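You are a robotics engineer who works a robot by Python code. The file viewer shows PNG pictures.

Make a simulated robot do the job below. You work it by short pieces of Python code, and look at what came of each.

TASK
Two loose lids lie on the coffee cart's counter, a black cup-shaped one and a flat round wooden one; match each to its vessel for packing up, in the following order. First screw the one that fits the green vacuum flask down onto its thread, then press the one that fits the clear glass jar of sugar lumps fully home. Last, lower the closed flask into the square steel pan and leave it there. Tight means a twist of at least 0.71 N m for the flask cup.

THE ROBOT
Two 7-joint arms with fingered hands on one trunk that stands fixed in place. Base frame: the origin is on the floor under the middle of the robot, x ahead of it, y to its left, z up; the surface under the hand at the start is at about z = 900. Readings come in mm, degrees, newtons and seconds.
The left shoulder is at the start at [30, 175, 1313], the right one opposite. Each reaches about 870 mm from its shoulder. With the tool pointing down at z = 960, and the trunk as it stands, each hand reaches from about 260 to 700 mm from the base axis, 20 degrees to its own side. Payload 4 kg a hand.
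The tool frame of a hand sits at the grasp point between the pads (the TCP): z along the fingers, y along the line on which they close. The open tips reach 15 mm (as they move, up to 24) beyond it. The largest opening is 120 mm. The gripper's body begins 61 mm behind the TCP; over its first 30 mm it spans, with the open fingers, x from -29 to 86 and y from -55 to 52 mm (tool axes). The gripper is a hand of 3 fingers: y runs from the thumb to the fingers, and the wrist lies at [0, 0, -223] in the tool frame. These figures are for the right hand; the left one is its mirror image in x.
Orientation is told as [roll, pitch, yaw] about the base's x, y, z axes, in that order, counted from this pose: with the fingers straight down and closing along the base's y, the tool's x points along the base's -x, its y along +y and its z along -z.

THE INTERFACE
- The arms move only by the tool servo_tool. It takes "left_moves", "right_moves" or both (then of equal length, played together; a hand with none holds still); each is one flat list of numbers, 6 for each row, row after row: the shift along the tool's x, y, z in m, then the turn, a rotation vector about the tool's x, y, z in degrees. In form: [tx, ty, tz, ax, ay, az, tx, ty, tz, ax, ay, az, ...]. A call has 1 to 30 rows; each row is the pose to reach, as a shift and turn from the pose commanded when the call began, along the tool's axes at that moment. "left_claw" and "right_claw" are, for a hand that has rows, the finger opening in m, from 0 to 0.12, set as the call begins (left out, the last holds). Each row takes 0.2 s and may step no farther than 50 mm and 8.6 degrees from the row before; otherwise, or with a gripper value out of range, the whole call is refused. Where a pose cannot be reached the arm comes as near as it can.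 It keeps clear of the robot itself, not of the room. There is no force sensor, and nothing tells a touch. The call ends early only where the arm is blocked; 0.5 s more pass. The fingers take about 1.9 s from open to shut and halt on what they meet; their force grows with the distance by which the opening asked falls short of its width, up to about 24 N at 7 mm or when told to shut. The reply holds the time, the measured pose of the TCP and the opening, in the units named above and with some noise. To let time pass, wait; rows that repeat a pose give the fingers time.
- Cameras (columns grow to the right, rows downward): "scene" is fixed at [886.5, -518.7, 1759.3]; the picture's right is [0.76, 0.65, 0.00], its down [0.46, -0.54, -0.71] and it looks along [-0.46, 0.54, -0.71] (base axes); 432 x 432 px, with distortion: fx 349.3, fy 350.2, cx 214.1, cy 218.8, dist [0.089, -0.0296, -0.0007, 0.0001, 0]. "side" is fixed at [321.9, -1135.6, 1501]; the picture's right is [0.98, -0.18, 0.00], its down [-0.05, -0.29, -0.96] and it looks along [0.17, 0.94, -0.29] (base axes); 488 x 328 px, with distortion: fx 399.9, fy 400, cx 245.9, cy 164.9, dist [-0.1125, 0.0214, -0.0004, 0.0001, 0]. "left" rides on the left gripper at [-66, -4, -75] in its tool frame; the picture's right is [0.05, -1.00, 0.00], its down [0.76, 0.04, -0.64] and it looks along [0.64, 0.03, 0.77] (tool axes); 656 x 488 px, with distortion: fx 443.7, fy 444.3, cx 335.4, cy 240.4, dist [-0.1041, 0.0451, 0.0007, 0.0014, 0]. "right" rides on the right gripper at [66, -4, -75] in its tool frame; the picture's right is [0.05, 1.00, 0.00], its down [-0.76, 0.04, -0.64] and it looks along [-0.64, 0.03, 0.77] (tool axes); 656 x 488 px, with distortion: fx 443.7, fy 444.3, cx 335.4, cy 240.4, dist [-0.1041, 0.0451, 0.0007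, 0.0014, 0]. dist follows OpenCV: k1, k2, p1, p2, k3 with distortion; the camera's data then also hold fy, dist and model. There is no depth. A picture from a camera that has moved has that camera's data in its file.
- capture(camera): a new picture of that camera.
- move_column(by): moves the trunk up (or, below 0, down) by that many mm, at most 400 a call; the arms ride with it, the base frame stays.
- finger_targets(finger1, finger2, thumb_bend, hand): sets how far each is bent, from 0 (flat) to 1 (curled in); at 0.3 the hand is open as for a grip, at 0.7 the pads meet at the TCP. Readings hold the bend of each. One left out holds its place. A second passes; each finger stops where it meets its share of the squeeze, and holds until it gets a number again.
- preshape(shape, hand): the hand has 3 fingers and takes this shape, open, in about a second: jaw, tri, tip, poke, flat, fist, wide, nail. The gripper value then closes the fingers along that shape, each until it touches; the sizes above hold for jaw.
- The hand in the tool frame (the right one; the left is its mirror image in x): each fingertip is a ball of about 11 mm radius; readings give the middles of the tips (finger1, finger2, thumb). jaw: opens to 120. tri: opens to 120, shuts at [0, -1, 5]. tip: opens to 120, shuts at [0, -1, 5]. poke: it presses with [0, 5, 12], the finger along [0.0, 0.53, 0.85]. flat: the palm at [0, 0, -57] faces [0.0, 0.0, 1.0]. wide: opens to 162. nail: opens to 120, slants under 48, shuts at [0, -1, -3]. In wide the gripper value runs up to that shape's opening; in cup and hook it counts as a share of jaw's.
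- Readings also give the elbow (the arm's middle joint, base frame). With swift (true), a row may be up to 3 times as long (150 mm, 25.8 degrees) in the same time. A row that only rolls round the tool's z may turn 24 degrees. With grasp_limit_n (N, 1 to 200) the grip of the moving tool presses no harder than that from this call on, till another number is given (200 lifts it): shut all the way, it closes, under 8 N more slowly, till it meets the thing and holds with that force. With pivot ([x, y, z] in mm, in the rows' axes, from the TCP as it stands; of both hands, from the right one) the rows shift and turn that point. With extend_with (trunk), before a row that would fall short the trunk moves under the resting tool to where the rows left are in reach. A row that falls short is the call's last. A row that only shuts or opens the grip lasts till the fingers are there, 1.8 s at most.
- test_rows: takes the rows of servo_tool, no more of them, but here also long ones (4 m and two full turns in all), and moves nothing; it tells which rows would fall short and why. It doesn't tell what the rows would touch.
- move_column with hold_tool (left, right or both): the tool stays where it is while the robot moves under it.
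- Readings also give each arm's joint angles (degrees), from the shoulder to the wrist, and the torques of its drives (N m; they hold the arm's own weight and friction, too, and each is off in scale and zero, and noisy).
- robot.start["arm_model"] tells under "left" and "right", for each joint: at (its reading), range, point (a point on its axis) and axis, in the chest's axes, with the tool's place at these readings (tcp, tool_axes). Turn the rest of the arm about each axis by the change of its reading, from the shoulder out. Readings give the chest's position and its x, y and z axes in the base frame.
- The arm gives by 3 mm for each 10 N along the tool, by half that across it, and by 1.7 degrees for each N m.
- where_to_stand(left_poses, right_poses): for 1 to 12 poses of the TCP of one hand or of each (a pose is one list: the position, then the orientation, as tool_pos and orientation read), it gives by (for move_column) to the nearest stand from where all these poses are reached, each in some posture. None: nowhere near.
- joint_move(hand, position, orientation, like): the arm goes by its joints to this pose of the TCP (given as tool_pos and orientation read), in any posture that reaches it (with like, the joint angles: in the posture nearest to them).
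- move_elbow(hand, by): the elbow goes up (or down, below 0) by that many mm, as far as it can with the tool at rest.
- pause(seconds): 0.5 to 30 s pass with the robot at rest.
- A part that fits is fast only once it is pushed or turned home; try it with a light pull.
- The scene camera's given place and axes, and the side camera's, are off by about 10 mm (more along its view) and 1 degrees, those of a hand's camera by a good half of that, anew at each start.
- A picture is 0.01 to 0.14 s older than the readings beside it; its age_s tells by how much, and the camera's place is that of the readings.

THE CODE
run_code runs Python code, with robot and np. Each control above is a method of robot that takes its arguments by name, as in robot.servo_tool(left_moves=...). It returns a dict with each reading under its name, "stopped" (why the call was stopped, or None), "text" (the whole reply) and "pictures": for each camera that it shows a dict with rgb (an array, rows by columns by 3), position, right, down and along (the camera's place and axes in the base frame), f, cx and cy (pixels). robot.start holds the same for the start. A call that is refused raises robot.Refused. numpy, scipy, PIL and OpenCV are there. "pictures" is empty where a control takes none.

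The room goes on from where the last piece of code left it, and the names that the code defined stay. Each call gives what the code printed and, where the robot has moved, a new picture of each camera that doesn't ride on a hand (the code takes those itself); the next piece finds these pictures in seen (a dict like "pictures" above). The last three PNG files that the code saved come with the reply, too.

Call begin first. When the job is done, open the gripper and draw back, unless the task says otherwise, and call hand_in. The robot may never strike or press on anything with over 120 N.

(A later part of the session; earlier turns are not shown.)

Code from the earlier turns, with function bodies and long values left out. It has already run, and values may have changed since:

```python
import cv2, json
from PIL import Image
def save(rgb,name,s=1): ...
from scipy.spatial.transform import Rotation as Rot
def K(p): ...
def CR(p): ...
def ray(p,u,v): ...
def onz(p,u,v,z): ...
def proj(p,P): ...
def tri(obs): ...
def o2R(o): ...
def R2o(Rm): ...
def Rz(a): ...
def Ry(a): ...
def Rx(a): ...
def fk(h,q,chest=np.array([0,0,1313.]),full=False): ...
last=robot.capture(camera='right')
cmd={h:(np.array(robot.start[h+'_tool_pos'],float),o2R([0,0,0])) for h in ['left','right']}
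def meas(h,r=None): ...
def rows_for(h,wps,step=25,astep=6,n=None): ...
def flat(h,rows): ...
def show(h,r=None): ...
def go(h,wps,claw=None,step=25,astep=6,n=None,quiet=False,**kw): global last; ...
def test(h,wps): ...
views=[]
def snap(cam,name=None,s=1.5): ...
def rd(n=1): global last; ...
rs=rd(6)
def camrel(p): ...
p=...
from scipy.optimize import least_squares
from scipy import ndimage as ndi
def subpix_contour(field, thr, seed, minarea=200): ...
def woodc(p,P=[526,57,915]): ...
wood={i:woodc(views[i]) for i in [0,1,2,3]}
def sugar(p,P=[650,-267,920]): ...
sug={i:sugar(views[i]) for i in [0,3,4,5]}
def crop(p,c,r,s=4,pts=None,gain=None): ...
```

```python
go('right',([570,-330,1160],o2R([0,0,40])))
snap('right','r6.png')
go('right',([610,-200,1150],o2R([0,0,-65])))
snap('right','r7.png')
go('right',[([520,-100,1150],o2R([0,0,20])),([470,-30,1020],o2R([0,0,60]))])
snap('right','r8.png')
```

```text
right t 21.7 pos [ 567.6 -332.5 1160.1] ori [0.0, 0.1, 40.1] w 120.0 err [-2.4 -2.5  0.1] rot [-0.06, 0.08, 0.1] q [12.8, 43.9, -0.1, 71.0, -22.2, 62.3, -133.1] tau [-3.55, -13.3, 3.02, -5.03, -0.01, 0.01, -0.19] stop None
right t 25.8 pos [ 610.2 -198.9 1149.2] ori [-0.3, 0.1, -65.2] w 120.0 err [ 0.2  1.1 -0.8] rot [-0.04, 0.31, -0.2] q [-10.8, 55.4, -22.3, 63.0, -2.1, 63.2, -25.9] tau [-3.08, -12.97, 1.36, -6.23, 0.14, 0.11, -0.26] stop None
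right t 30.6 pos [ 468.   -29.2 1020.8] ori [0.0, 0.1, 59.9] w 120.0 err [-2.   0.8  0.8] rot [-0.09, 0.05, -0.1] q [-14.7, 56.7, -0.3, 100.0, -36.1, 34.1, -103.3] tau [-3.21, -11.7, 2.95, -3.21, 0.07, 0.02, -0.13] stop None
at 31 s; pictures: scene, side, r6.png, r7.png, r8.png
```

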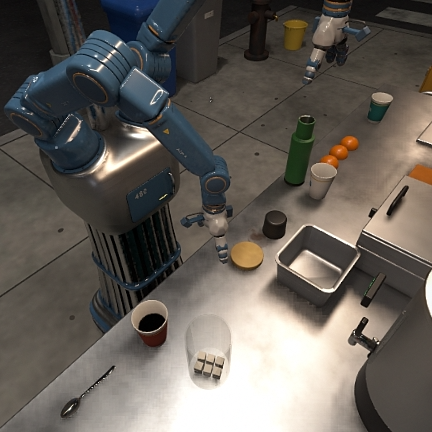

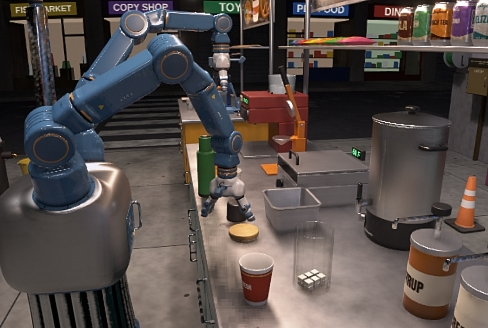

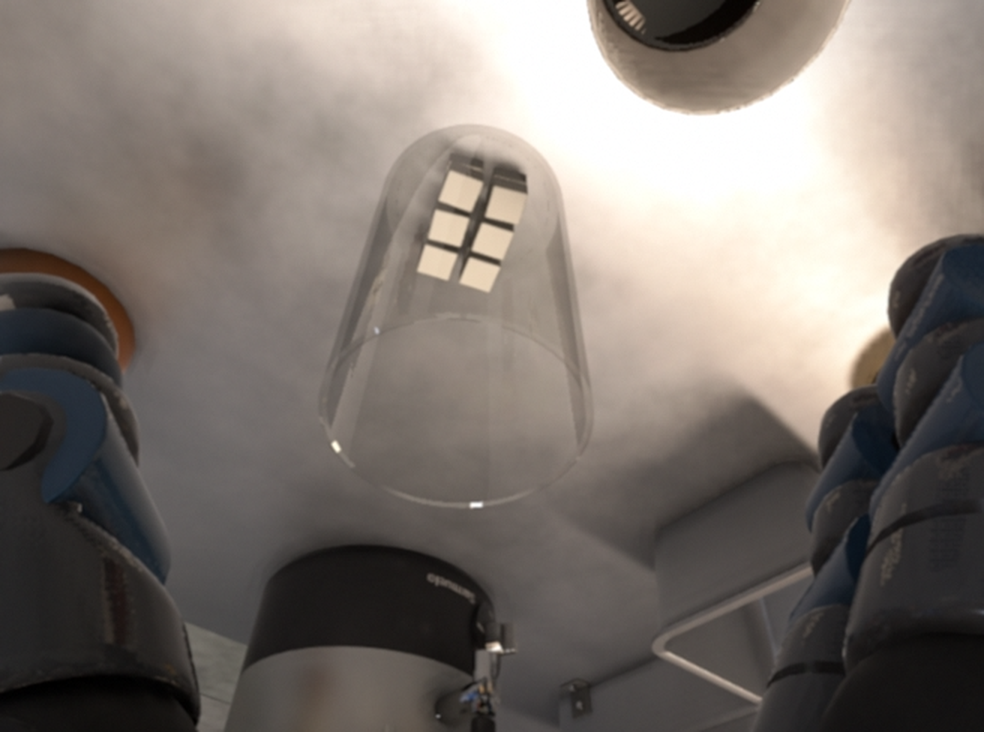

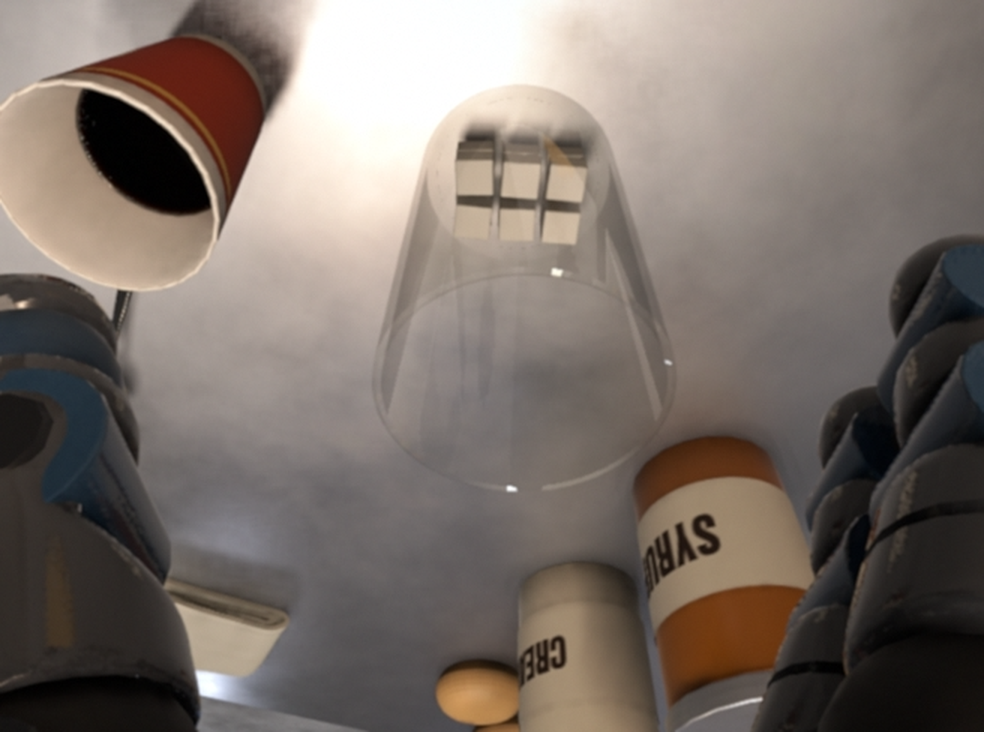

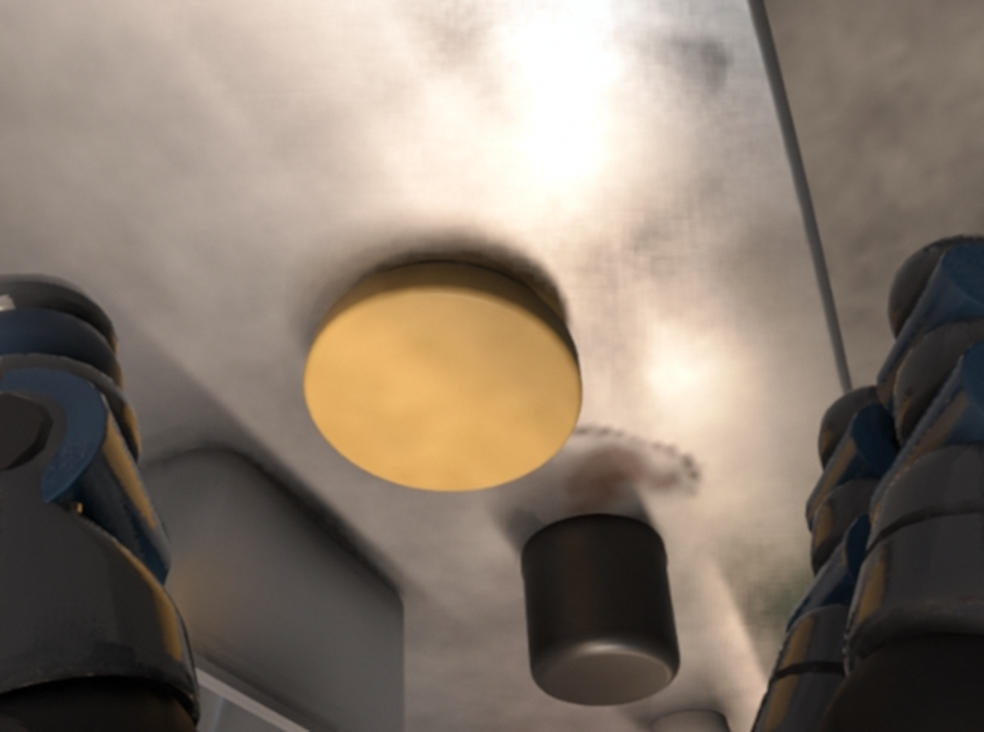

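```python
def mount0(cam):
    s=1 if cam=='right' else -1
    ps=[p for p in views if p['cam']==cam]
    Rm=Rot.from_matrix([p['tool'][1].T@CR(p) for p in ps]).mean().as_matrix()
    return np.array([66.*s,-4,-75]),Rm
M0={'right':mount0('right')}
def mk(p,x,src='cmd'):
    t0,Rc=M0[p['cam']]
    if src=='cam':
        Rm=CR(p)@Rc.T; P=p['position']-Rm@t0
    else: P,Rm=p[src]
    Rw=Rm@Rot.from_rotvec(x[3:6],degrees=True).as_matrix()@Rc
    q=dict(p); q['position']=P+Rm@(t0+x[:3]); q['right'],q['down'],q['along']=Rw.T; return q
def rays(p,uv):
    x=cv2.undistortPoints(np.array(uv,float).reshape(-1,1,2),K(p),np.array(p['dist'],float))[:,0]
    d=np.c_[x,np.ones(len(x))]@CR(p).T; return np.array(p['position'],float),d/np.linalg.norm(d,axis=1)[:,None]
def cylres(p,uv,c,r,z0,z1):
    o,d=rays(p,uv)
    A=o[:2]+d[:,:2]*((z0-o[2])/d[:,2])[:,None]-c; B=o[:2]+d[:,:2]*((z1-o[2])/d[:,2])[:,None]-c
    AB=B-A; t=np.clip(-(A*AB).sum(1)/((AB*AB).sum(1)+1e-9),0,1)
    return np.linalg.norm(A+AB*t[:,None],axis=1)-r
def woodtop(p,P=[526,57,915]):
    im=p['rgb'].astype(float); s=proj(p,P)[0]
    f=im[...,0]-im[...,2]
    s=np.clip(s,3,[650,484]); v=np.median(f[int(s[1])-2:int(s[1])+3,int(s[0])-2:int(s[0])+3])
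    c=subpix_contour(f,(v+15)/2,s)[::16]
    c2=subpix_contour(f,v*0.8,s)[::16]
    return c,c2
wood[8]=woodtop(views[8])[0]
SUG=np.array([[629,-274.5],[639,-297],[649,-265],[659,-287.5],[669.4,-256],[679.4,-278.5]])
def sugar2(p):
    im=p['rgb'].astype(float); g=im[...,0]-0.0*im[...,2]; out=[]
    for k,xy in enumerate(SUG):
        s=proj(p,[xy[0],xy[1],922])[0]; rad=np.linalg.norm(proj(p,[xy[0]+20,xy[1],922])[0]-s)
        out.append(s)
    return np.array(out)
sg={}
for i in [0,3,4,5,6]:
    a=sugar(views[i]) if i!=6 else None
    if a is None:
        im=views[6]['rgb'].astype(float)[...,0]; sub=im[105:200,270:360]; lab,n=ndi.label(ndi.binary_erosion(sub>np.percentile(sub,97)*0.9))
        a=np.array([(*(np.array(ndi.center_of_mass(lab==l))[::-1]+[270,105]),(lab==l).sum()) for l in range(1,n+1) if (lab==l).sum()>200]); print(a)
    W=np.array([onz(views[i],u,v,920)[:2] for u,v,_ in a]); d={}
    for k in range(6):
        j=np.argmin(np.linalg.norm(W-SUG[k],axis=1))
        if np.linalg.norm(W[j]-SUG[k])<10: d[k]=a[j,:2]
    sg[i]=d
def res(x,src):
    r=[]
    for i,c in wood.items():
        p=mk(views[i],x,src); cc=x[6:8]
        # far side and flanks only
        o,d=rays(p,c); e=cylres(p,c,cc,x[8],x[9],x[9]-0.01)
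        W=o[:2]+d[:,:2]*((x[9]-o[2])/d[:,2])[:,None]-cc; v=cc-o[:2]; v/=np.linalg.norm(v)
        r.append(e*wsel[i]*0.3)
    for i,dd in sg.items():
        p=mk(views[i],x,src)
        for k,uv in dd.items():
            o,d=ray(p,*uv); P=np.r_[x[11+2*k:13+2*k],x[10]]; r.append(np.cross(P-o,d)*0.6)
    r.append(x[:3]/8); r.append(x[3:6]/1.5)
    return np.concatenate(r)
wsel={}
for i,c in wood.items():
    p=views[i];o,d=rays(p,c);cc=np.array([526,50.]);W=o[:2]+d[:,:2]*((920-o[2])/d[:,2])[:,None]; W-=np.array([ (W[:,0].max()+W[:,0].min())/2,(W[:,1].max()+W[:,1].min())/2]); v=cc-o[:2]; v/=np.linalg.norm(v)
    wsel[i]=((W@v)>-5)*1.0
x0=np.r_[np.zeros(6),526,57,48,920,920,SUG.ravel()]
for src in ['cmd','tool','cam']:
    s=least_squares(res,x0,args=(src,)); print(src,round(s.cost,2),np.round(s.x[:11],2).tolist(),s.x[11:].reshape(6,2).mean(0))
    if src=='cmd': XR=s.x[:6].copy(); sol=s.x.copy()
```

```text
[[306.5 127.2 353. ]
 [336.1 137.6 280. ]
 [298.4 151.7 319. ]
 [328.  160.6 305. ]
 [290.8 174.7 286. ]
 [319.3 182.9 278. ]]
cmd 12.23 [2.32, 2.51, -7.52, 0.08, -0.6, -0.34, 531.55, 48.89, 49.66, 932.44, 939.67] [ 656.6 -268.7]
tool 4.32 [-3.12, -0.53, -2.29, -0.35, 0.0, -0.49, 531.14, 50.13, 49.05, 927.35, 929.38] [ 657.6 -268. ]
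cam 5.4 [0.63, 3.06, 9.09, 0.13, -0.58, -0.06, 529.17, 48.25, 49.27, 916.98, 923.26] [ 654.4 -270.3]
at 31 s; pictures: none, as the robot has not moved
```

```python
_snap=snap
def snap(cam,name=None,s=1.5):
    p=_snap(cam,name,s); p['rd']=last; return p
go('right',([510,-50,1050],o2R([0,0,90])))
go('right',([520,-70,985],Rx(35)@o2R([0,0,90])))
snap('right','r9.png')
go('right',([520,20,1060],Rx(-20)@o2R([0,0,90])))
snap('right','r10.png')
go('right',([480,150,1080],o2R([0,0,45])))
snap('right','r11.png')
```

```text
right t 32.1 pos [ 509.3  -50.2 1049. ] ori [0.1, -0.1, 89.8] w 120.0 err [-0.7 -0.2 -1. ] rot [0.1, 0.1, -0.2] q [-5.8, 56.0, 9.0, 92.0, -40.6, 44.3, -136.2] tau [-3.45, -12.22, 4.1, -3.49, 0.07, -0.01, -0.19] stop None
right t 33.8 pos [520.4 -70.2 985.5] ori [-0.1, -35.1, 90.2] w 120.0 err [ 0.4 -0.2  0.5] rot [0.1, -0.08, 0.14] q [33.0, 70.9, 37.0, 87.7, -35.7, 36.5, -166.9] tau [-3.19, -12.34, 7.73, -0.32, 0.5, -0.15, -0.24] stop None
right t 36.2 pos [ 518.3   21.1 1061. ] ori [0.1, 20.2, 89.9] w 120.0 err [-1.7  1.1  1. ] rot [-0.2, 0.09, -0.13] q [-19.3, 70.1, 12.0, 71.9, -50.7, 70.3, -122.7] tau [-3.43, -14.17, 3.42, -3.81, -0.22, 0.27, -0.18] stop None
right t 38.4 pos [ 477.3  152.  1078.7] ori [0.1, -0.1, 44.8] w 120.0 err [-2.7  2.  -1.3] rot [0.14, -0.0, -0.2] q [-26.0, 68.0, 13.4, 74.5, -36.2, 55.5, -77.0] tau [-2.54, -13.81, 4.4, -4.15, 0.13, -0.01, -0.25] stop None
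at 38 s; pictures: scene, side, r9.png, r10.png, r11.png
```

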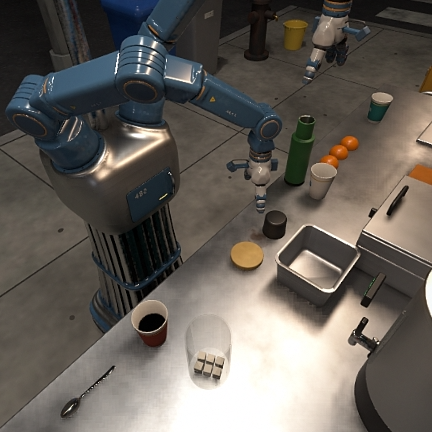

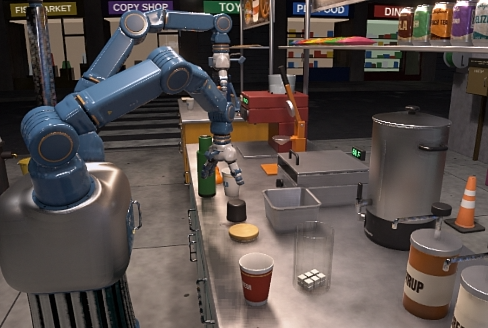

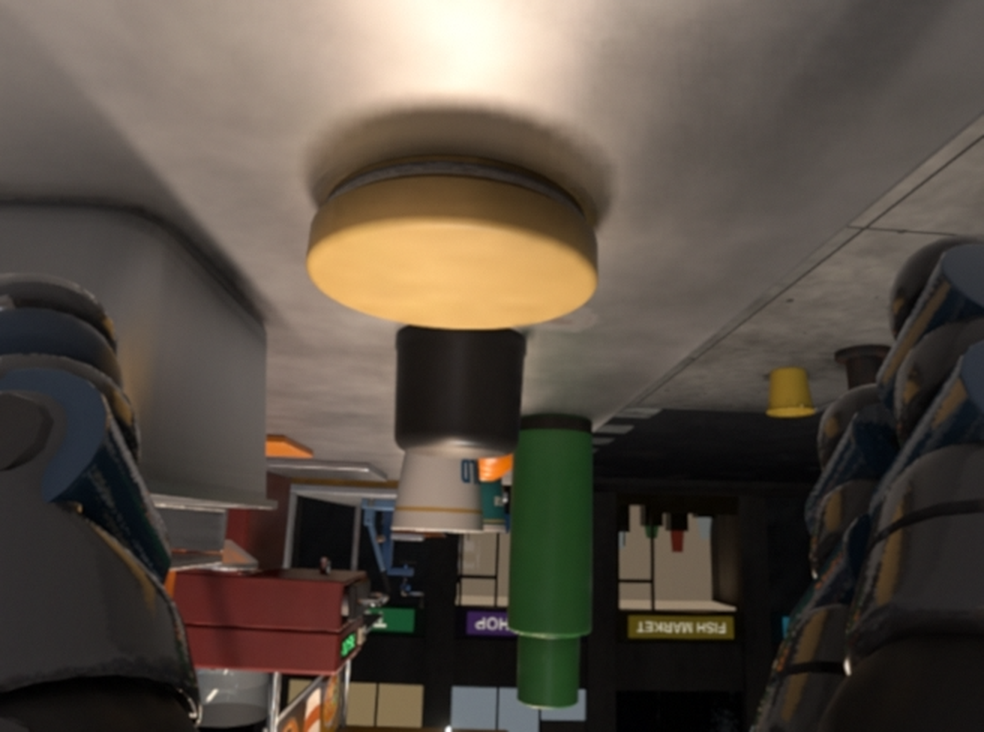

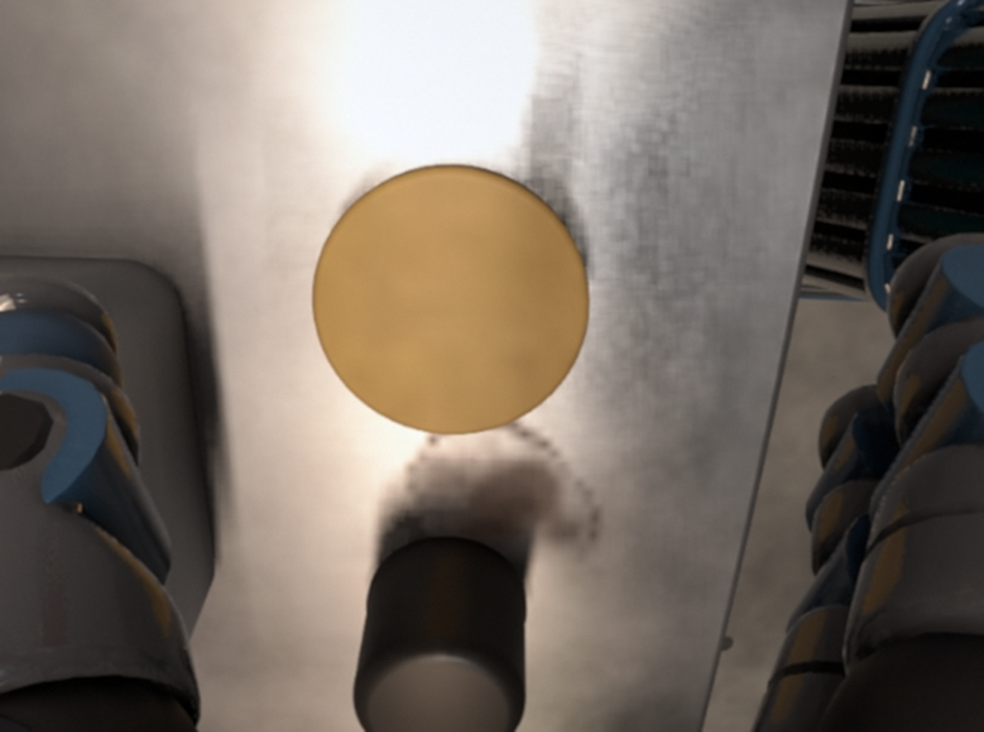

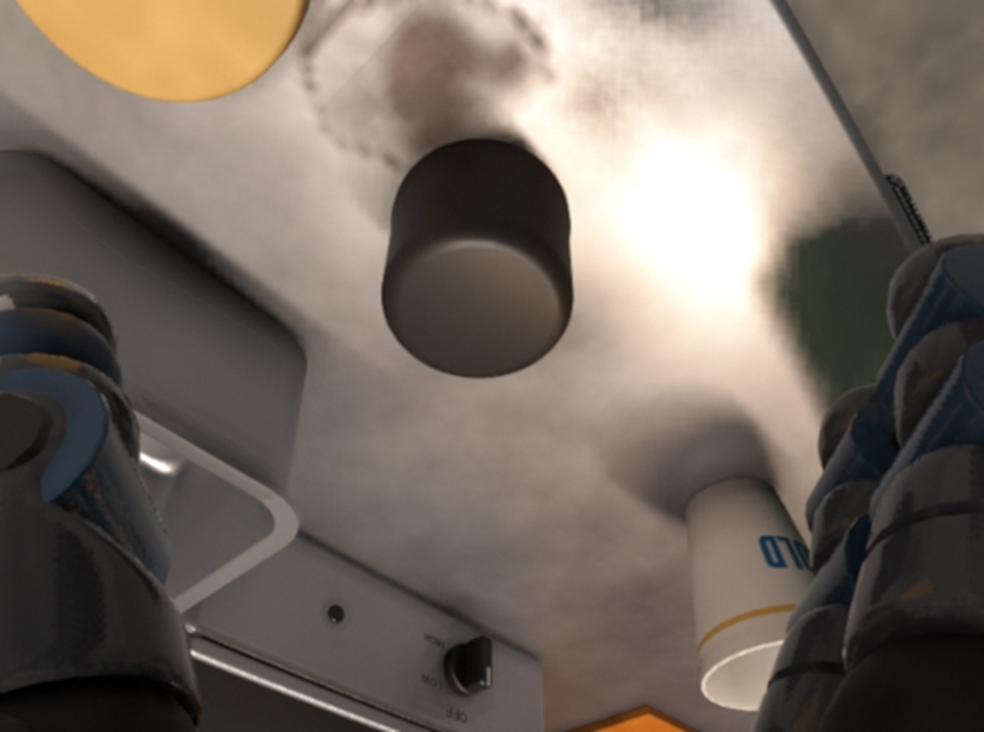

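```python
for i in [9,10]:
    p=views[i]; wood[i]=woodtop(p,[530,50,925])[0]; c=wood[i]
    o,d=rays(p,c);cc=np.array([530,49.]);W=o[:2]+d[:,:2]*((925-o[2])/d[:,2])[:,None]-cc; v=cc-o[:2]; v/=np.linalg.norm(v)
    wsel[i]=((W@v)>5)*1.0
def darkc(p,P,thr,k=16):
    g=-p['rgb'].astype(float).mean(2); s=proj(p,P)[0]
    return subpix_contour(g,-thr,s)[::k]
def ray_edge(p,c,r,z0,z1,n=60,w=6):
    # refine the silhouette of a cylinder along its normals
    a=np.linspace(0,2*np.pi,120,endpoint=False)
    pts=np.vstack([proj(p,np.c_[c[0]+r*np.cos(a),c[1]+r*np.sin(a),np.full(120,z)]) for z in (z0,z1)])
    hull=cv2.convexHull(pts.astype(np.float32))[:,0]; hull=np.vstack([hull,hull[:1]])
    s=np.r_[0,np.cumsum(np.linalg.norm(np.diff(hull,axis=0),axis=1))]; t=np.linspace(0,s[-1],n,endpoint=False)
    f=lambda t:np.c_[np.interp(t%s[-1],s,hull[:,0]),np.interp(t%s[-1],s,hull[:,1])]
    Q=f(t);T=f(t+2)-f(t-2);T/=np.linalg.norm(T,axis=1)[:,None];N=np.c_[T[:,1],-T[:,0]]
    im=p['rgb'].astype(float);out=[];u=np.arange(-w,w+.01,.25);H,W=im.shape[:2]
    for q,nn in zip(Q,N):
        if not(w+2<q[0]<W-w-2 and w+2<q[1]<H-w-2): continue
        xy=q+u[:,None]*nn; pr=np.array([ndi.map_coordinates(im[...,k],[xy[:,1],xy[:,0]],order=1) for k in range(3)])
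        g=np.linalg.norm(np.gradient(ndi.gaussian_filter1d(pr,3,axis=1),axis=1),axis=0); j=np.argmax(g)
        if 1<j<len(u)-2 and g[j]>1.5: out.append(xy[j])
    return np.array(out)
_mk=mk
def mk(p,x,src='avg'):
    if src!='avg': return _mk(p,x,src)
    t0,Rc=M0[p['cam']]; Rm=CR(p)@Rc.T; P=p['position']-Rm@t0
    q=dict(p); q['avg']=((P+p['tool'][0])/2,Rot.from_matrix([Rm,p['tool'][1]]).mean().as_matrix()); return _mk(q,x,'avg')
for src in ['cmd','tool','cam','avg']:
    s=least_squares(res,x0,args=(src,)); print(src,round(s.cost,2),np.round(s.x[:11],2).tolist(),s.x[11:].reshape(6,2).mean(0))
XR=s.x[:6].copy(); sol=s.x.copy()
print(tri([(mk(views[11],XR),478/1.5,301/1.5),(mk(views[1],XR),723/1.5,362/1.5),(mk(views[2],XR),532/1.5,429/1.5),(mk(views[8],XR),606/1.5,673/1.5)]))
```

```text
cmd 14.04 [3.14, 3.46, -2.64, 0.13, -0.72, -0.22, 531.75, 49.5, 49.84, 926.86, 935.29] [ 656.4 -268.6]
tool 12.25 [0.25, 2.27, -2.51, -0.09, -0.37, -0.13, 531.01, 50.14, 49.13, 928.08, 931.41] [ 656.4 -268.5]
cam 12.72 [1.84, 4.22, 1.02, 0.29, -0.65, 0.06, 528.79, 47.39, 48.92, 926.63, 931.79] [ 653.7 -270.8]
avg 8.98 [1.05, 3.24, -0.73, 0.1, -0.51, -0.04, 529.9, 48.76, 49.02, 927.35, 931.6] [ 655.  -269.7]
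(array([529.5, 198.7, 963.4]), [1.3, 0.9, 1.2, 1.0])
at 38 s; pictures: none, as the robot has not moved
```

```python
def camtool(p):
    t0,Rc=M0[p['cam']]; Rm=CR(p)@Rc.T; return p['position']-Rm@t0,Rm
dC=np.array([camtool(p)[0]-p['cmd'][0] for p in views]);dT=np.array([p['tool'][0]-p['cmd'][0] for p in views])
print(np.c_[dC,dT]);print(dC.mean(0),dC.std(0),dT.mean(0),dT.std(0))
OFF={'right':(dC.mean(0),dT.mean(0))}
def mk(p,x=None,src='all'):
    if x is None: x=XR if p['cam']=='right' else XL
    if src!='all': return _mk(p,x,src)
    P,Rm=camtool(p);oc,ot=OFF[p['cam']]
    q=dict(p); q['all']=((P-oc+p['tool'][0]-ot+p['cmd'][0])/3,Rot.from_matrix([Rm,p['tool'][1],p['cmd'][1]]).mean().as_matrix()); return _mk(q,x,'all')
s=least_squares(res,x0,args=('all',)); print(round(s.cost,2),np.round(s.x[:11],2).tolist(),s.x[11:].reshape(6,2).mean(0)); XR=s.x[:6].copy()
def fitcyl(ids,c,r,z0,z1,fix=(),w=6,it=2,verbose=True):
    x=np.array([c[0],c[1],r,z0,z1],float);x00=x.copy()
    for k in range(it):
        E={i:ray_edge(mk(views[i]),x[:2],x[2],x[3],x[4],w=w if k==0 else 3) for i in ids}
        f=lambda y:np.concatenate([cylres(mk(views[i]),E[i],y[:2],y[2],y[3],y[4]) for i in ids if len(E[i])]+[[(y[j]-x00[j])*(100 if j in fix else 0.01) for j in range(5)]])
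        s=least_squares(f,x,loss='soft_l1',f_scale=0.5); x=s.x
    if verbose: print(np.round(x,1),'med res',np.median(np.abs(s.fun)).round(2))
    return x,E
cupx,E=fitcyl([1,2,8,10,11],[531,199],31,900,960)
save(np.hstack([crop(views[i],E[i].mean(0),90,2,E[i]) for i in E]),'c.png')
save(crop(views[9],(320,300),190,3),'d.png')
```

```text
[[-3.2 -0.7 -0.6  0.   0.   0. ]
 [-3.1  2.3  0.1 -1.6  2.8 -0.8]
 [-3.1 -1.3  0.1  0.   0.9 -2.3]
 [-1.8 -3.   0.8 -0.3 -0.1 -0.9]
 [-2.8  1.2  1.5 -1.3  1.6 -0.5]
 [-0.7 -0.4 -0.6 -0.7  1.8 -1. ]
 [-3.7 -1.7 -0.7 -2.4 -2.5  0.1]
 [ 0.1  0.3 -0.7  0.2  1.1 -0.8]
 [-2.9 -1.2  1.1 -2.   0.8  0.8]
 [-2.8 -0.1 -0.   0.4 -0.2  0.5]
 [-3.6 -0.8  1.4 -1.7  1.1  1. ]
 [-2.9 -0.9 -1.8 -2.7  2.  -1.3]]
[-2.5 -0.5  0. ] [1.1 1.3 1. ] [-1.   0.8 -0.4] [1.  1.3 0.9]
6.47 [1.75, 3.32, -1.36, 0.11, -0.58, -0.1, 531.7, 48.93, 49.29, 927.31, 932.95] [ 656.7 -269.4]
[530.6 197.4  34.8 901.9 964.8] med res 0.62
at 38 s; pictures: c.png, d.png
```

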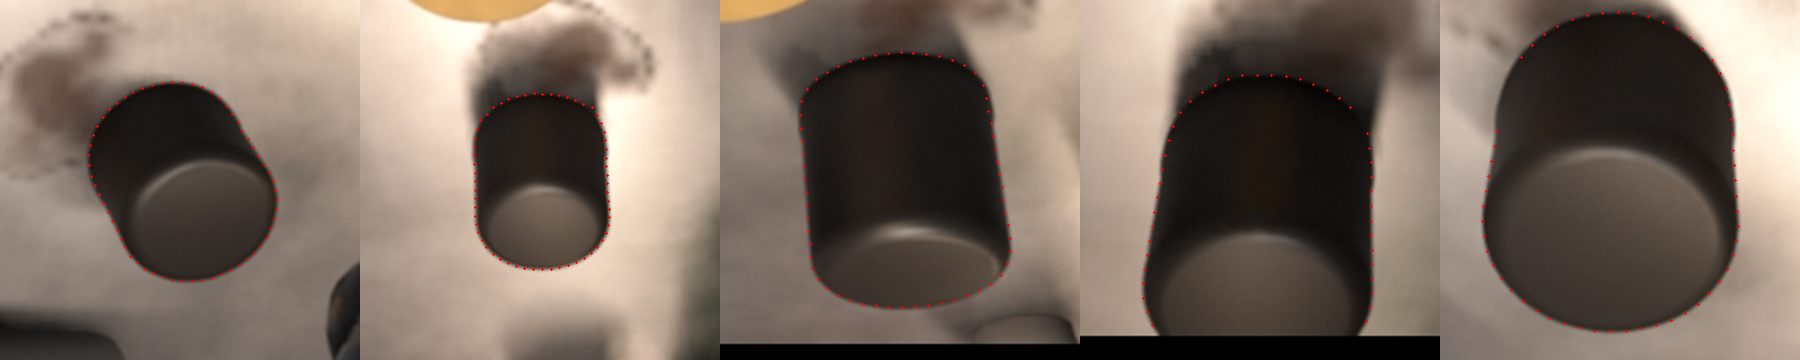

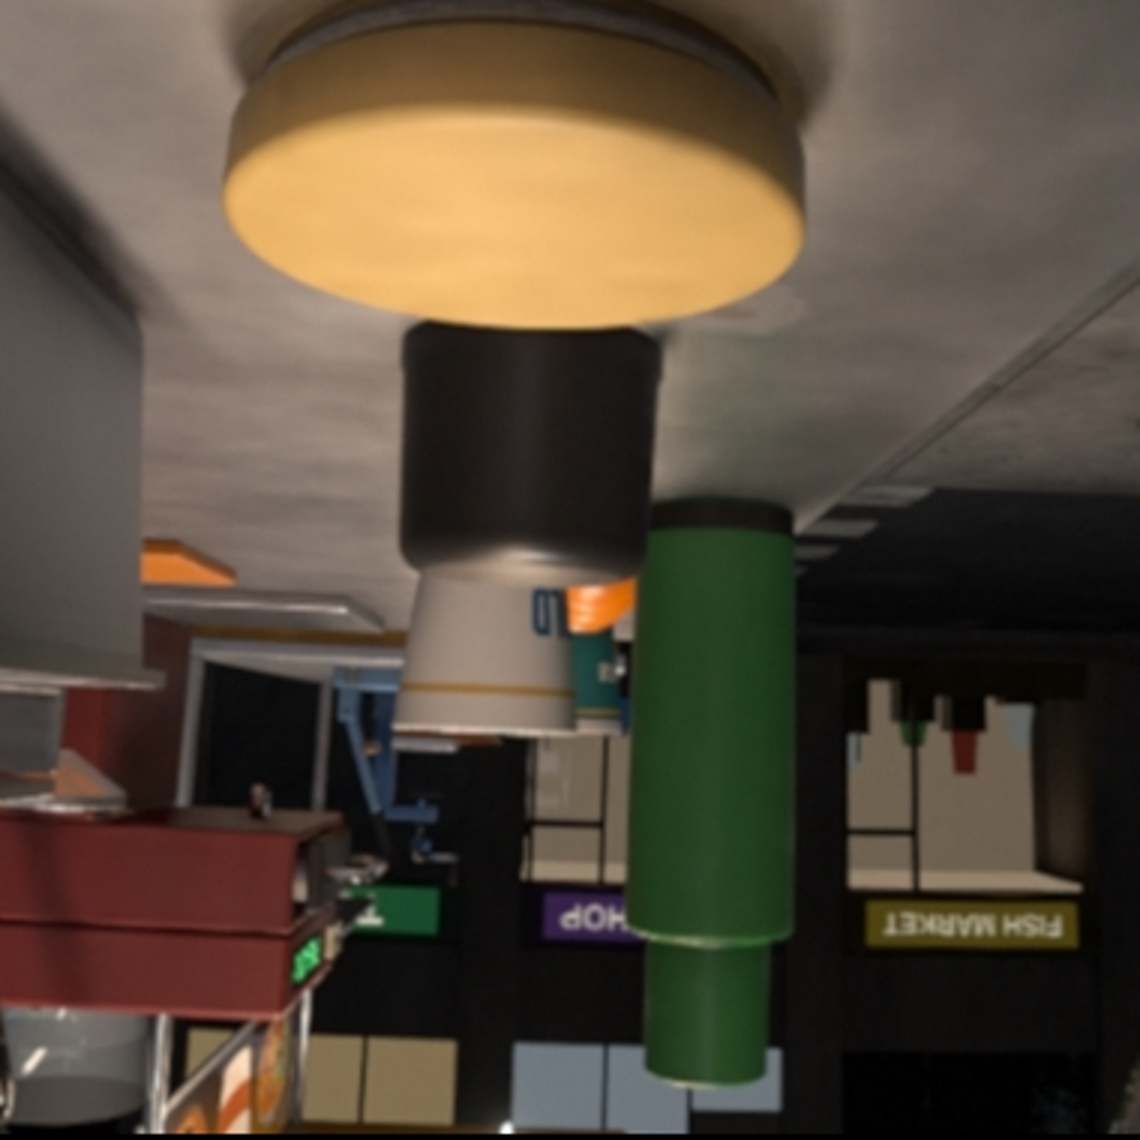

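```python
go('right',([450,-80,1150],o2R([0,0,45])))
go('left',([560,470,1280],o2R([0,0,0])))
snap('left','l1.png')
go('left',([443,370,1260],o2R([0,0,-90])))
snap('left','l2.png')
go('left',([350,440,1250],o2R([0,0,-160])))
snap('left','l3.png')
```

```text
right t 40.9 pos [ 449.1  -77.5 1151. ] ori [0.3, -0.1, 44.9] w 120.0 err [-0.9  2.5  1. ] rot [0.28, 0.14, -0.1] q [-4.6, 36.1, 13.1, 108.3, -36.9, 48.4, -91.5] tau [-2.92, -10.22, 4.06, -4.45, 0.09, 0.12, -0.16] stop None
left t 42.9 pos [ 559.2  468.3 1279.4] ori [0.1, 0.1, 0.0] w 119.9 err [-0.8 -1.7 -0.6] rot [0.1, 0.1, -0.0] q [19.3, 48.7, -8.6, 32.2, -11.7, 91.0, 64.3] tau [-5.97, -27.29, 1.5, -8.12, -0.24, -0.05, 0.07] stop None
left t 46.3 pos [ 442.6  370.3 1258.5] ori [0.1, 0.2, -90.2] w 119.9 err [-0.4  0.3 -1.5] rot [0.2, -0.1, -0.2] q [20.6, 17.3, 4.6, 94.7, -23.2, 64.1, -6.7] tau [-3.87, -18.15, 4.88, -7.91, -0.1, 0.08, 0.0] stop None
left t 49.2 pos [ 349.3  437.4 1248.8] ori [0.1, 0.0, -159.8] w 119.9 err [-0.7 -2.6 -1.2] rot [-0.09, -0.03, 0.2] q [37.2, 6.9, 6.5, 106.0, -21.1, 58.2, -90.8] tau [-2.54, -15.63, 3.88, -7.65, -0.09, 0.02, -0.04] stop None
at 49 s; pictures: scene, side, l1.png, l2.png, l3.png
```

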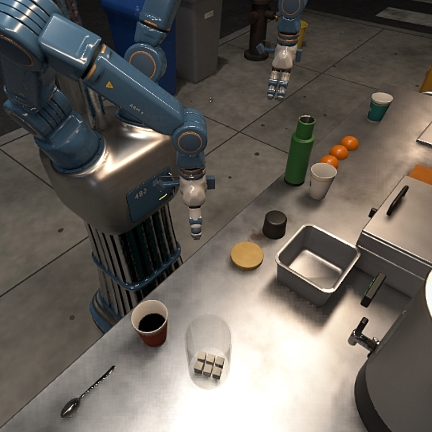

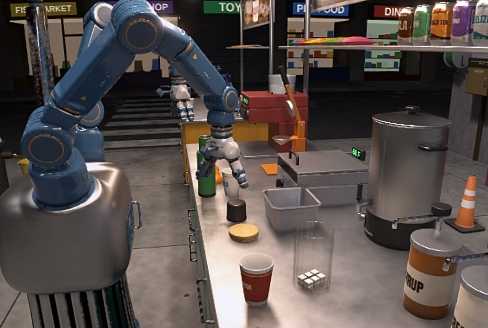

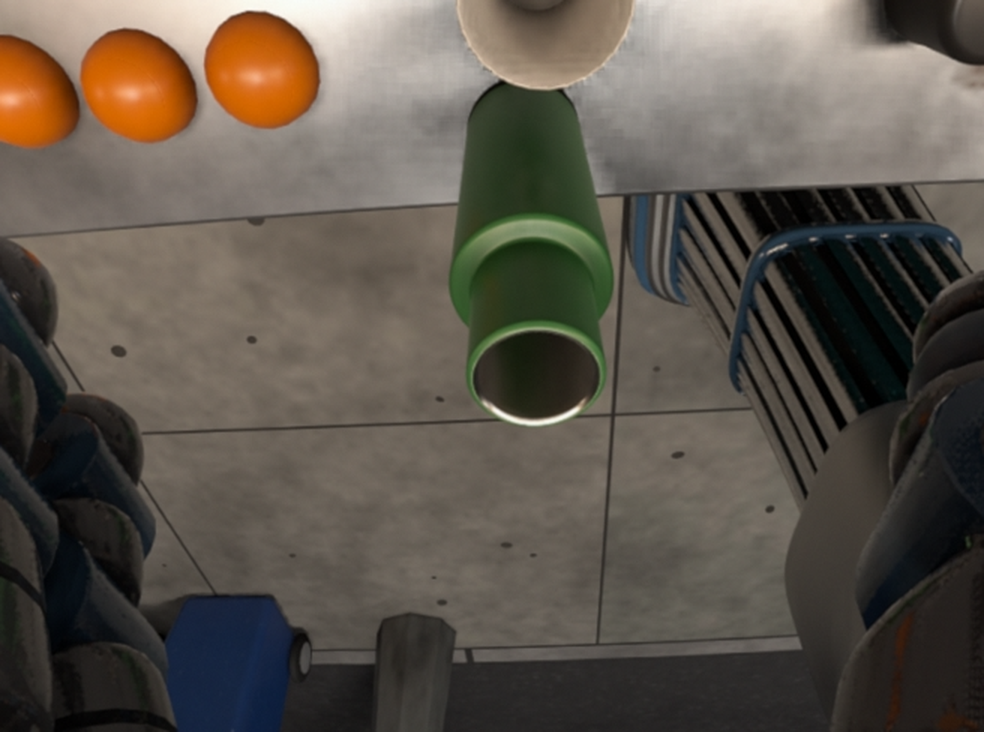

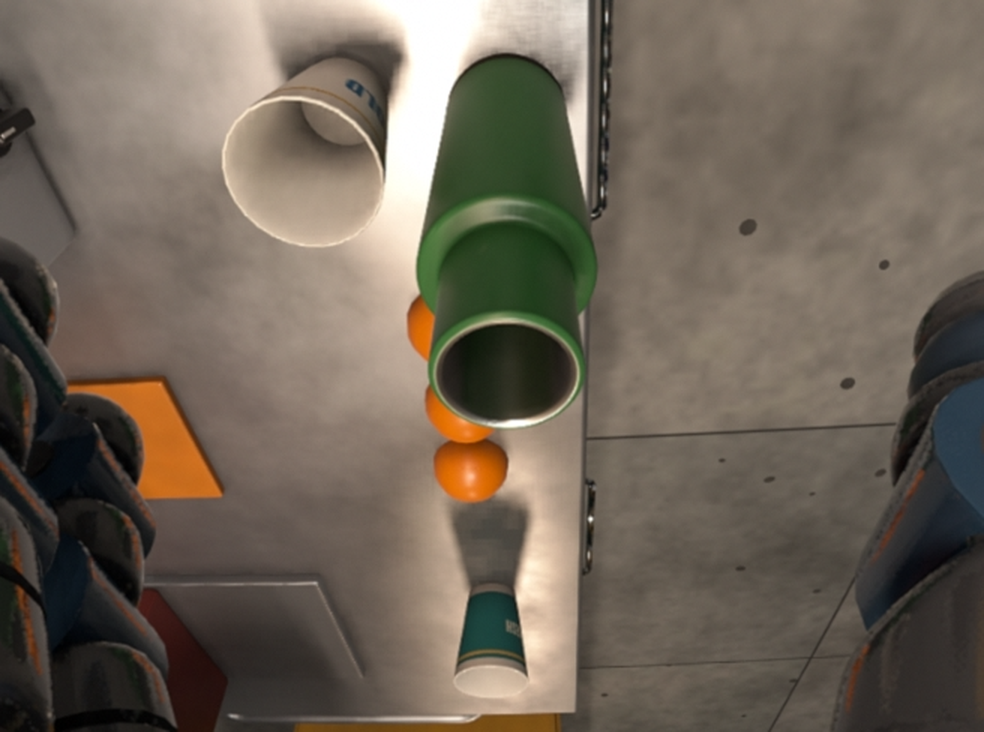

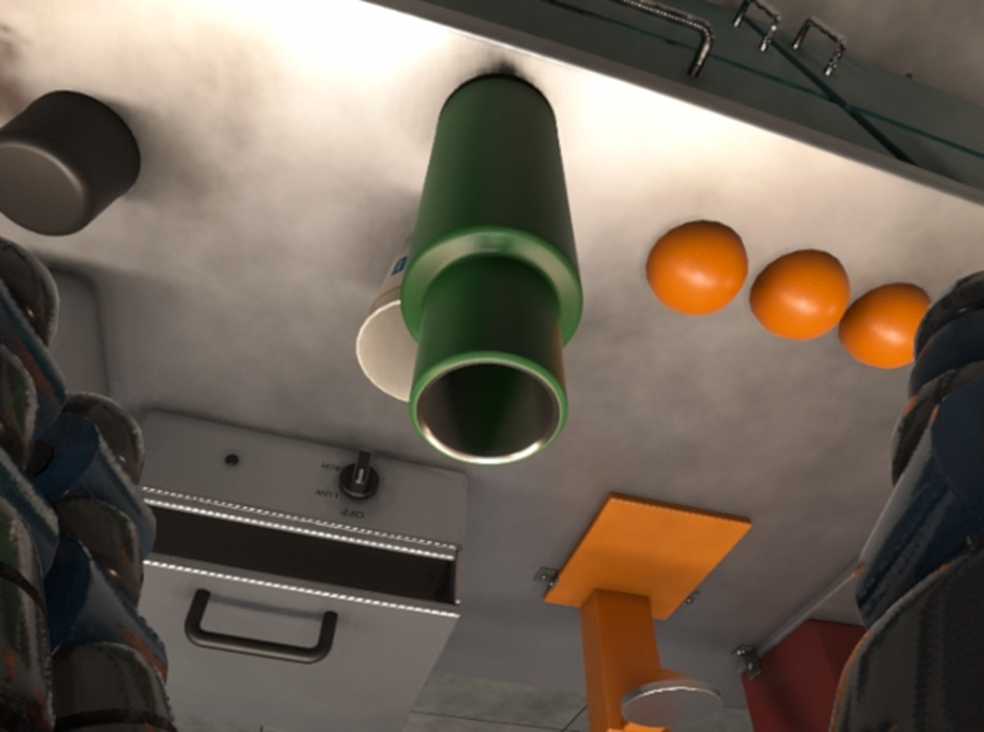

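```python
M0['left']=mount0('left')
lv=[p for p in views if p['cam']=='left']; print([p['id'] for p in lv])
OFF['left']=(np.mean([camtool(p)[0]-p['cmd'][0] for p in lv],0),np.mean([p['tool'][0]-p['cmd'][0] for p in lv],0)); print(OFF)
XL=np.zeros(6)
pt={'rim':{12:(537,376),13:(507,372),14:(489,410)},'o1':{12:(262,70),14:(697,267)},'o2':{12:(139,85),14:(800,294)},'o3':{13:(470,468),14:(886,325)}}
for k,d in pt.items(): print(k,tri([(mk(views[i]),u/1.5,v/1.5) for i,(u,v) in d.items()]))
def greenc(p,P):
    im=p['rgb'].astype(float); f=(im[...,1]-im[...,0])/(im.sum(2)+30); return subpix_contour(f,0.045,proj(p,P)[0])[::14]
G={i:greenc(views[i],[443,470,1040]) for i in [12,13,14]}
def fres(y):
    r=[]
    for i,c in G.items():
        p=mk(views[i],y[:6]); r.append(np.minimum(cylres(p,c,y[6:8],y[8],y[9],y[10]),cylres(p,c,y[6:8],y[11],y[10],y[12]))*0.3)
    for j,k in enumerate(['o1','o2','o3']):
        for i,(u,v) in pt[k].items():
            o,d=ray(mk(views[i],y[:6]),u/1.5,v/1.5); r.append(np.cross(y[13+3*j:16+3*j]-o,d)*0.3)
    r+= [y[:3]/4,y[3:6]/0.8,[(y[9]-915)/3]]
    return np.concatenate(r)
s=least_squares(fres,np.r_[np.zeros(6),443,470,38,915,1100,28,1155,490,630,930,490,700,930,490,770,930],loss='soft_l1',f_scale=0.2)
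print(s.cost,np.round(s.x,1)); XL=s.x[:6].copy(); fl=s.x[6:13].copy()
save(np.hstack([crop(views[i],G[i].mean(0),150,2,G[i]) for i in G]),'c.png')
print('white cup',tri([(mk(views[13]),305/1.5,168/1.5),(mk(views[2]),561/1.5,662/1.5)]))
print('flask from right',tri([(mk(views[9]),548/1.5,703/1.5),(mk(views[12]),537/1.5,376/1.5),(mk(views[13]),507/1.5,372/1.5)]))
print('edge',onz(mk(views[13]),587/1.5,100/1.5,901),onz(mk(views[13]),577/1.5,700/1.5,901),onz(mk(views[2]),715/1.5,100/1.5,901))
```

```text
[12, 13, 14]
{'right': (array([-2.5, -0.5,  0. ]), array([-1. ,  0.8, -0.4])), 'left': (array([-0.1, -0.1,  0.2]), array([-0.6, -1.3, -1.1]))}
rim (array([ 447.1,  463. , 1153.3]), [1.1, 0.5, 1.2])
o1 (array([502.5, 640.6, 888.4]), [2.0, 2.0])
o2 (array([499.6, 731.9, 888.5]), [2.5, 2.5])
o3 (array([501.9, 819.7, 891.3]), [1.5, 1.5])
12.074820882167677 [ 167.3    5.5   -0.    -0.    -0.     0.   447.2  471.5    0.5  915.
 1324.9    2.1 1341.5  449.2  479.1 1317.3  449.4  482.1 1317.1  445.2
  472.6 1326.9]
white cup (array([580.4, 644.3, 922.9]), [5.5, 5.5])
flask from right (array([ 424. ,  512.4, 1234.7]), [64.0, 68.4, 43.0])
edge [399.  619.3 901. ] [ 389.5 1534.1  901. ] [393.3  22.7 901. ]
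at 49 s; pictures: c.png
```

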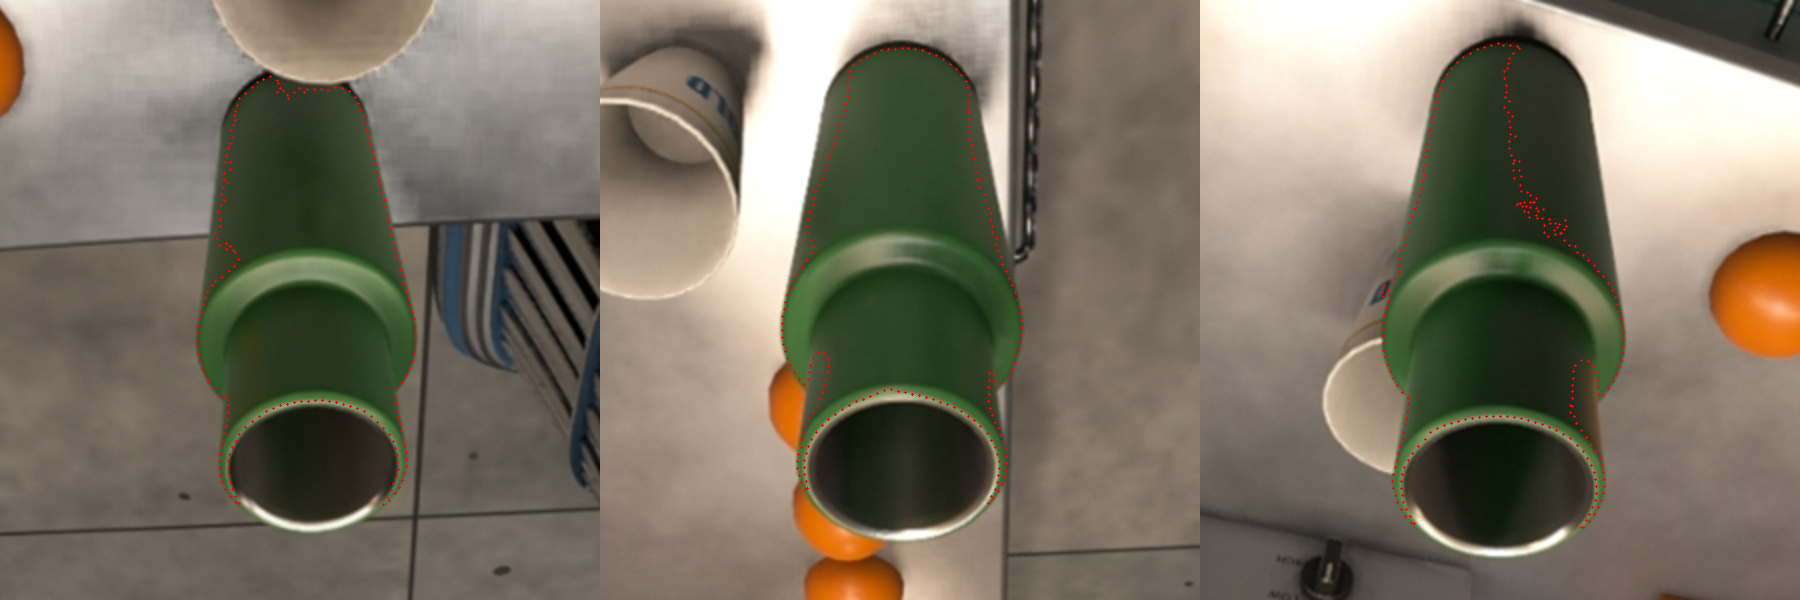

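```python
XL=np.zeros(6)
def sil_edges(p,cyls,n=120,w=6,gmin=1.2):
    U=4;H,W=p['rgb'].shape[:2];m=np.zeros((H*U,W*U),np.uint8);a=np.linspace(0,2*np.pi,120,endpoint=False)
    for (cx,cy,r,z0,z1) in cyls:
        pts=np.vstack([proj(p,np.c_[cx+r*np.cos(a),cy+r*np.sin(a),np.full(120,z)]) for z in (z0,z1)])
        cv2.fillConvexPoly(m,cv2.convexHull(np.round((pts+.5)*U-.5).astype(np.int32)),1)
    c=max(cv2.findContours(m,cv2.RETR_EXTERNAL,cv2.CHAIN_APPROX_NONE)[0],key=len)[:,0].astype(float);c=(c+.5)/U-.5
    c=ndi.gaussian_filter1d(c,4,axis=0,mode='wrap');idx=np.linspace(0,len(c),n,endpoint=False).astype(int)
    Q=c[idx];T=c[(idx+5)%len(c)]-c[idx-5];T/=np.linalg.norm(T,axis=1)[:,None];N=np.c_[T[:,1],-T[:,0]]
    im=p['rgb'].astype(float);out=[];u=np.arange(-w,w+.01,.25)
    for q,nn in zip(Q,N):
        if not(w+2<q[0]<W-w-2 and w+2<q[1]<H-w-2): continue
        xy=q+u[:,None]*nn; pr=np.array([ndi.map_coordinates(im[...,k],[xy[:,1],xy[:,0]],order=1) for k in range(3)])
        g=np.linalg.norm(np.gradient(ndi.gaussian_filter1d(pr,3,axis=1),axis=1),axis=0); j=np.argmax(g)
        if 1<j<len(u)-2 and g[j]>gmin: out.append(xy[j])
    return np.array(out)
y=np.r_[np.zeros(6),447,463,38,902,1100,28,1153,500,630,930,500,700,930,500,790,930]
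def fres(y):
    r=[]
    for i,c in G.items():
        p=mk(views[i],y[:6]); r.append(np.minimum(cylres(p,c,y[6:8],y[8],y[9],y[10]),cylres(p,c,y[6:8],y[11],y[10],y[12]))*0.3)
    for j,k in enumerate(['o1','o2','o3']):
        for i,(u,v) in pt[k].items():
            o,d=ray(mk(views[i],y[:6]),u/1.5,v/1.5); r.append(np.cross(y[13+3*j:16+3*j]-o,d)*0.15)
    r+= [y[:3]/15,y[3:6]/3,[(y[9]-902)/10]]
    return np.concatenate(r)
for w in [9,5,3]:
    G={i:sil_edges(mk(views[i],y[:6]),[(y[6],y[7],y[8],y[9],y[10]),(y[6],y[7],y[11],y[10],y[12])],w=w) for i in [12,13,14]}
    s=least_squares(fres,y,loss='soft_l1',f_scale=0.2); y=s.x; print(round(s.cost,2),np.round(y,1))
XL=y[:6].copy()
save(np.hstack([crop(views[i],G[i].mean(0),150,2,G[i]) for i in G]),'c.png')
print('white cup',tri([(mk(views[13]),305/1.5,168/1.5),(mk(views[2]),561/1.5,662/1.5)]))
print('flask from right',tri([(mk(views[9]),548/1.5,703/1.5),(mk(views[12]),537/1.5,376/1.5),(mk(views[13]),507/1.5,372/1.5)]))
print('edge',onz(mk(views[13]),587/1.5,100/1.5,901),onz(mk(views[13]),577/1.5,700/1.5,901),onz(mk(views[2]),715/1.5,100/1.5,901))
```

```text
10.79 [  19.3   -0.7   38.6   -0.2    0.2    0.4  447.2  464.2   35.1  903.9
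 1079.7   24.4 1134.1  497.2  620.9  903.   495.2  701.6  903.   497.5
  775.9  907.6]
6.01 [  12.7    0.1   23.9   -0.2    0.3    0.1  447.4  463.9   36.4  903.8
 1086.    25.8 1142.1  498.1  626.3  904.2  495.6  709.9  904.3  497.8
  787.7  908.7]
2.55 [   7.3    1.    12.    -0.2    0.4   -0.3  447.7  463.6   37.5  903.7
 1091.3   26.8 1148.8  498.5  630.9  905.2  495.3  716.7  905.3  497.3
  797.4  909.6]
white cup (array([ 549.9,  447.2, 1011. ]), [2.0, 2.0])
flask from right (array([ 448. ,  461.4, 1156.2]), [2.6, 2.8, 1.8])
edge [396.  458.5 901. ] [ 380.2 1366.3  901. ] [393.3  22.7 901. ]
at 49 s; pictures: c.png
```

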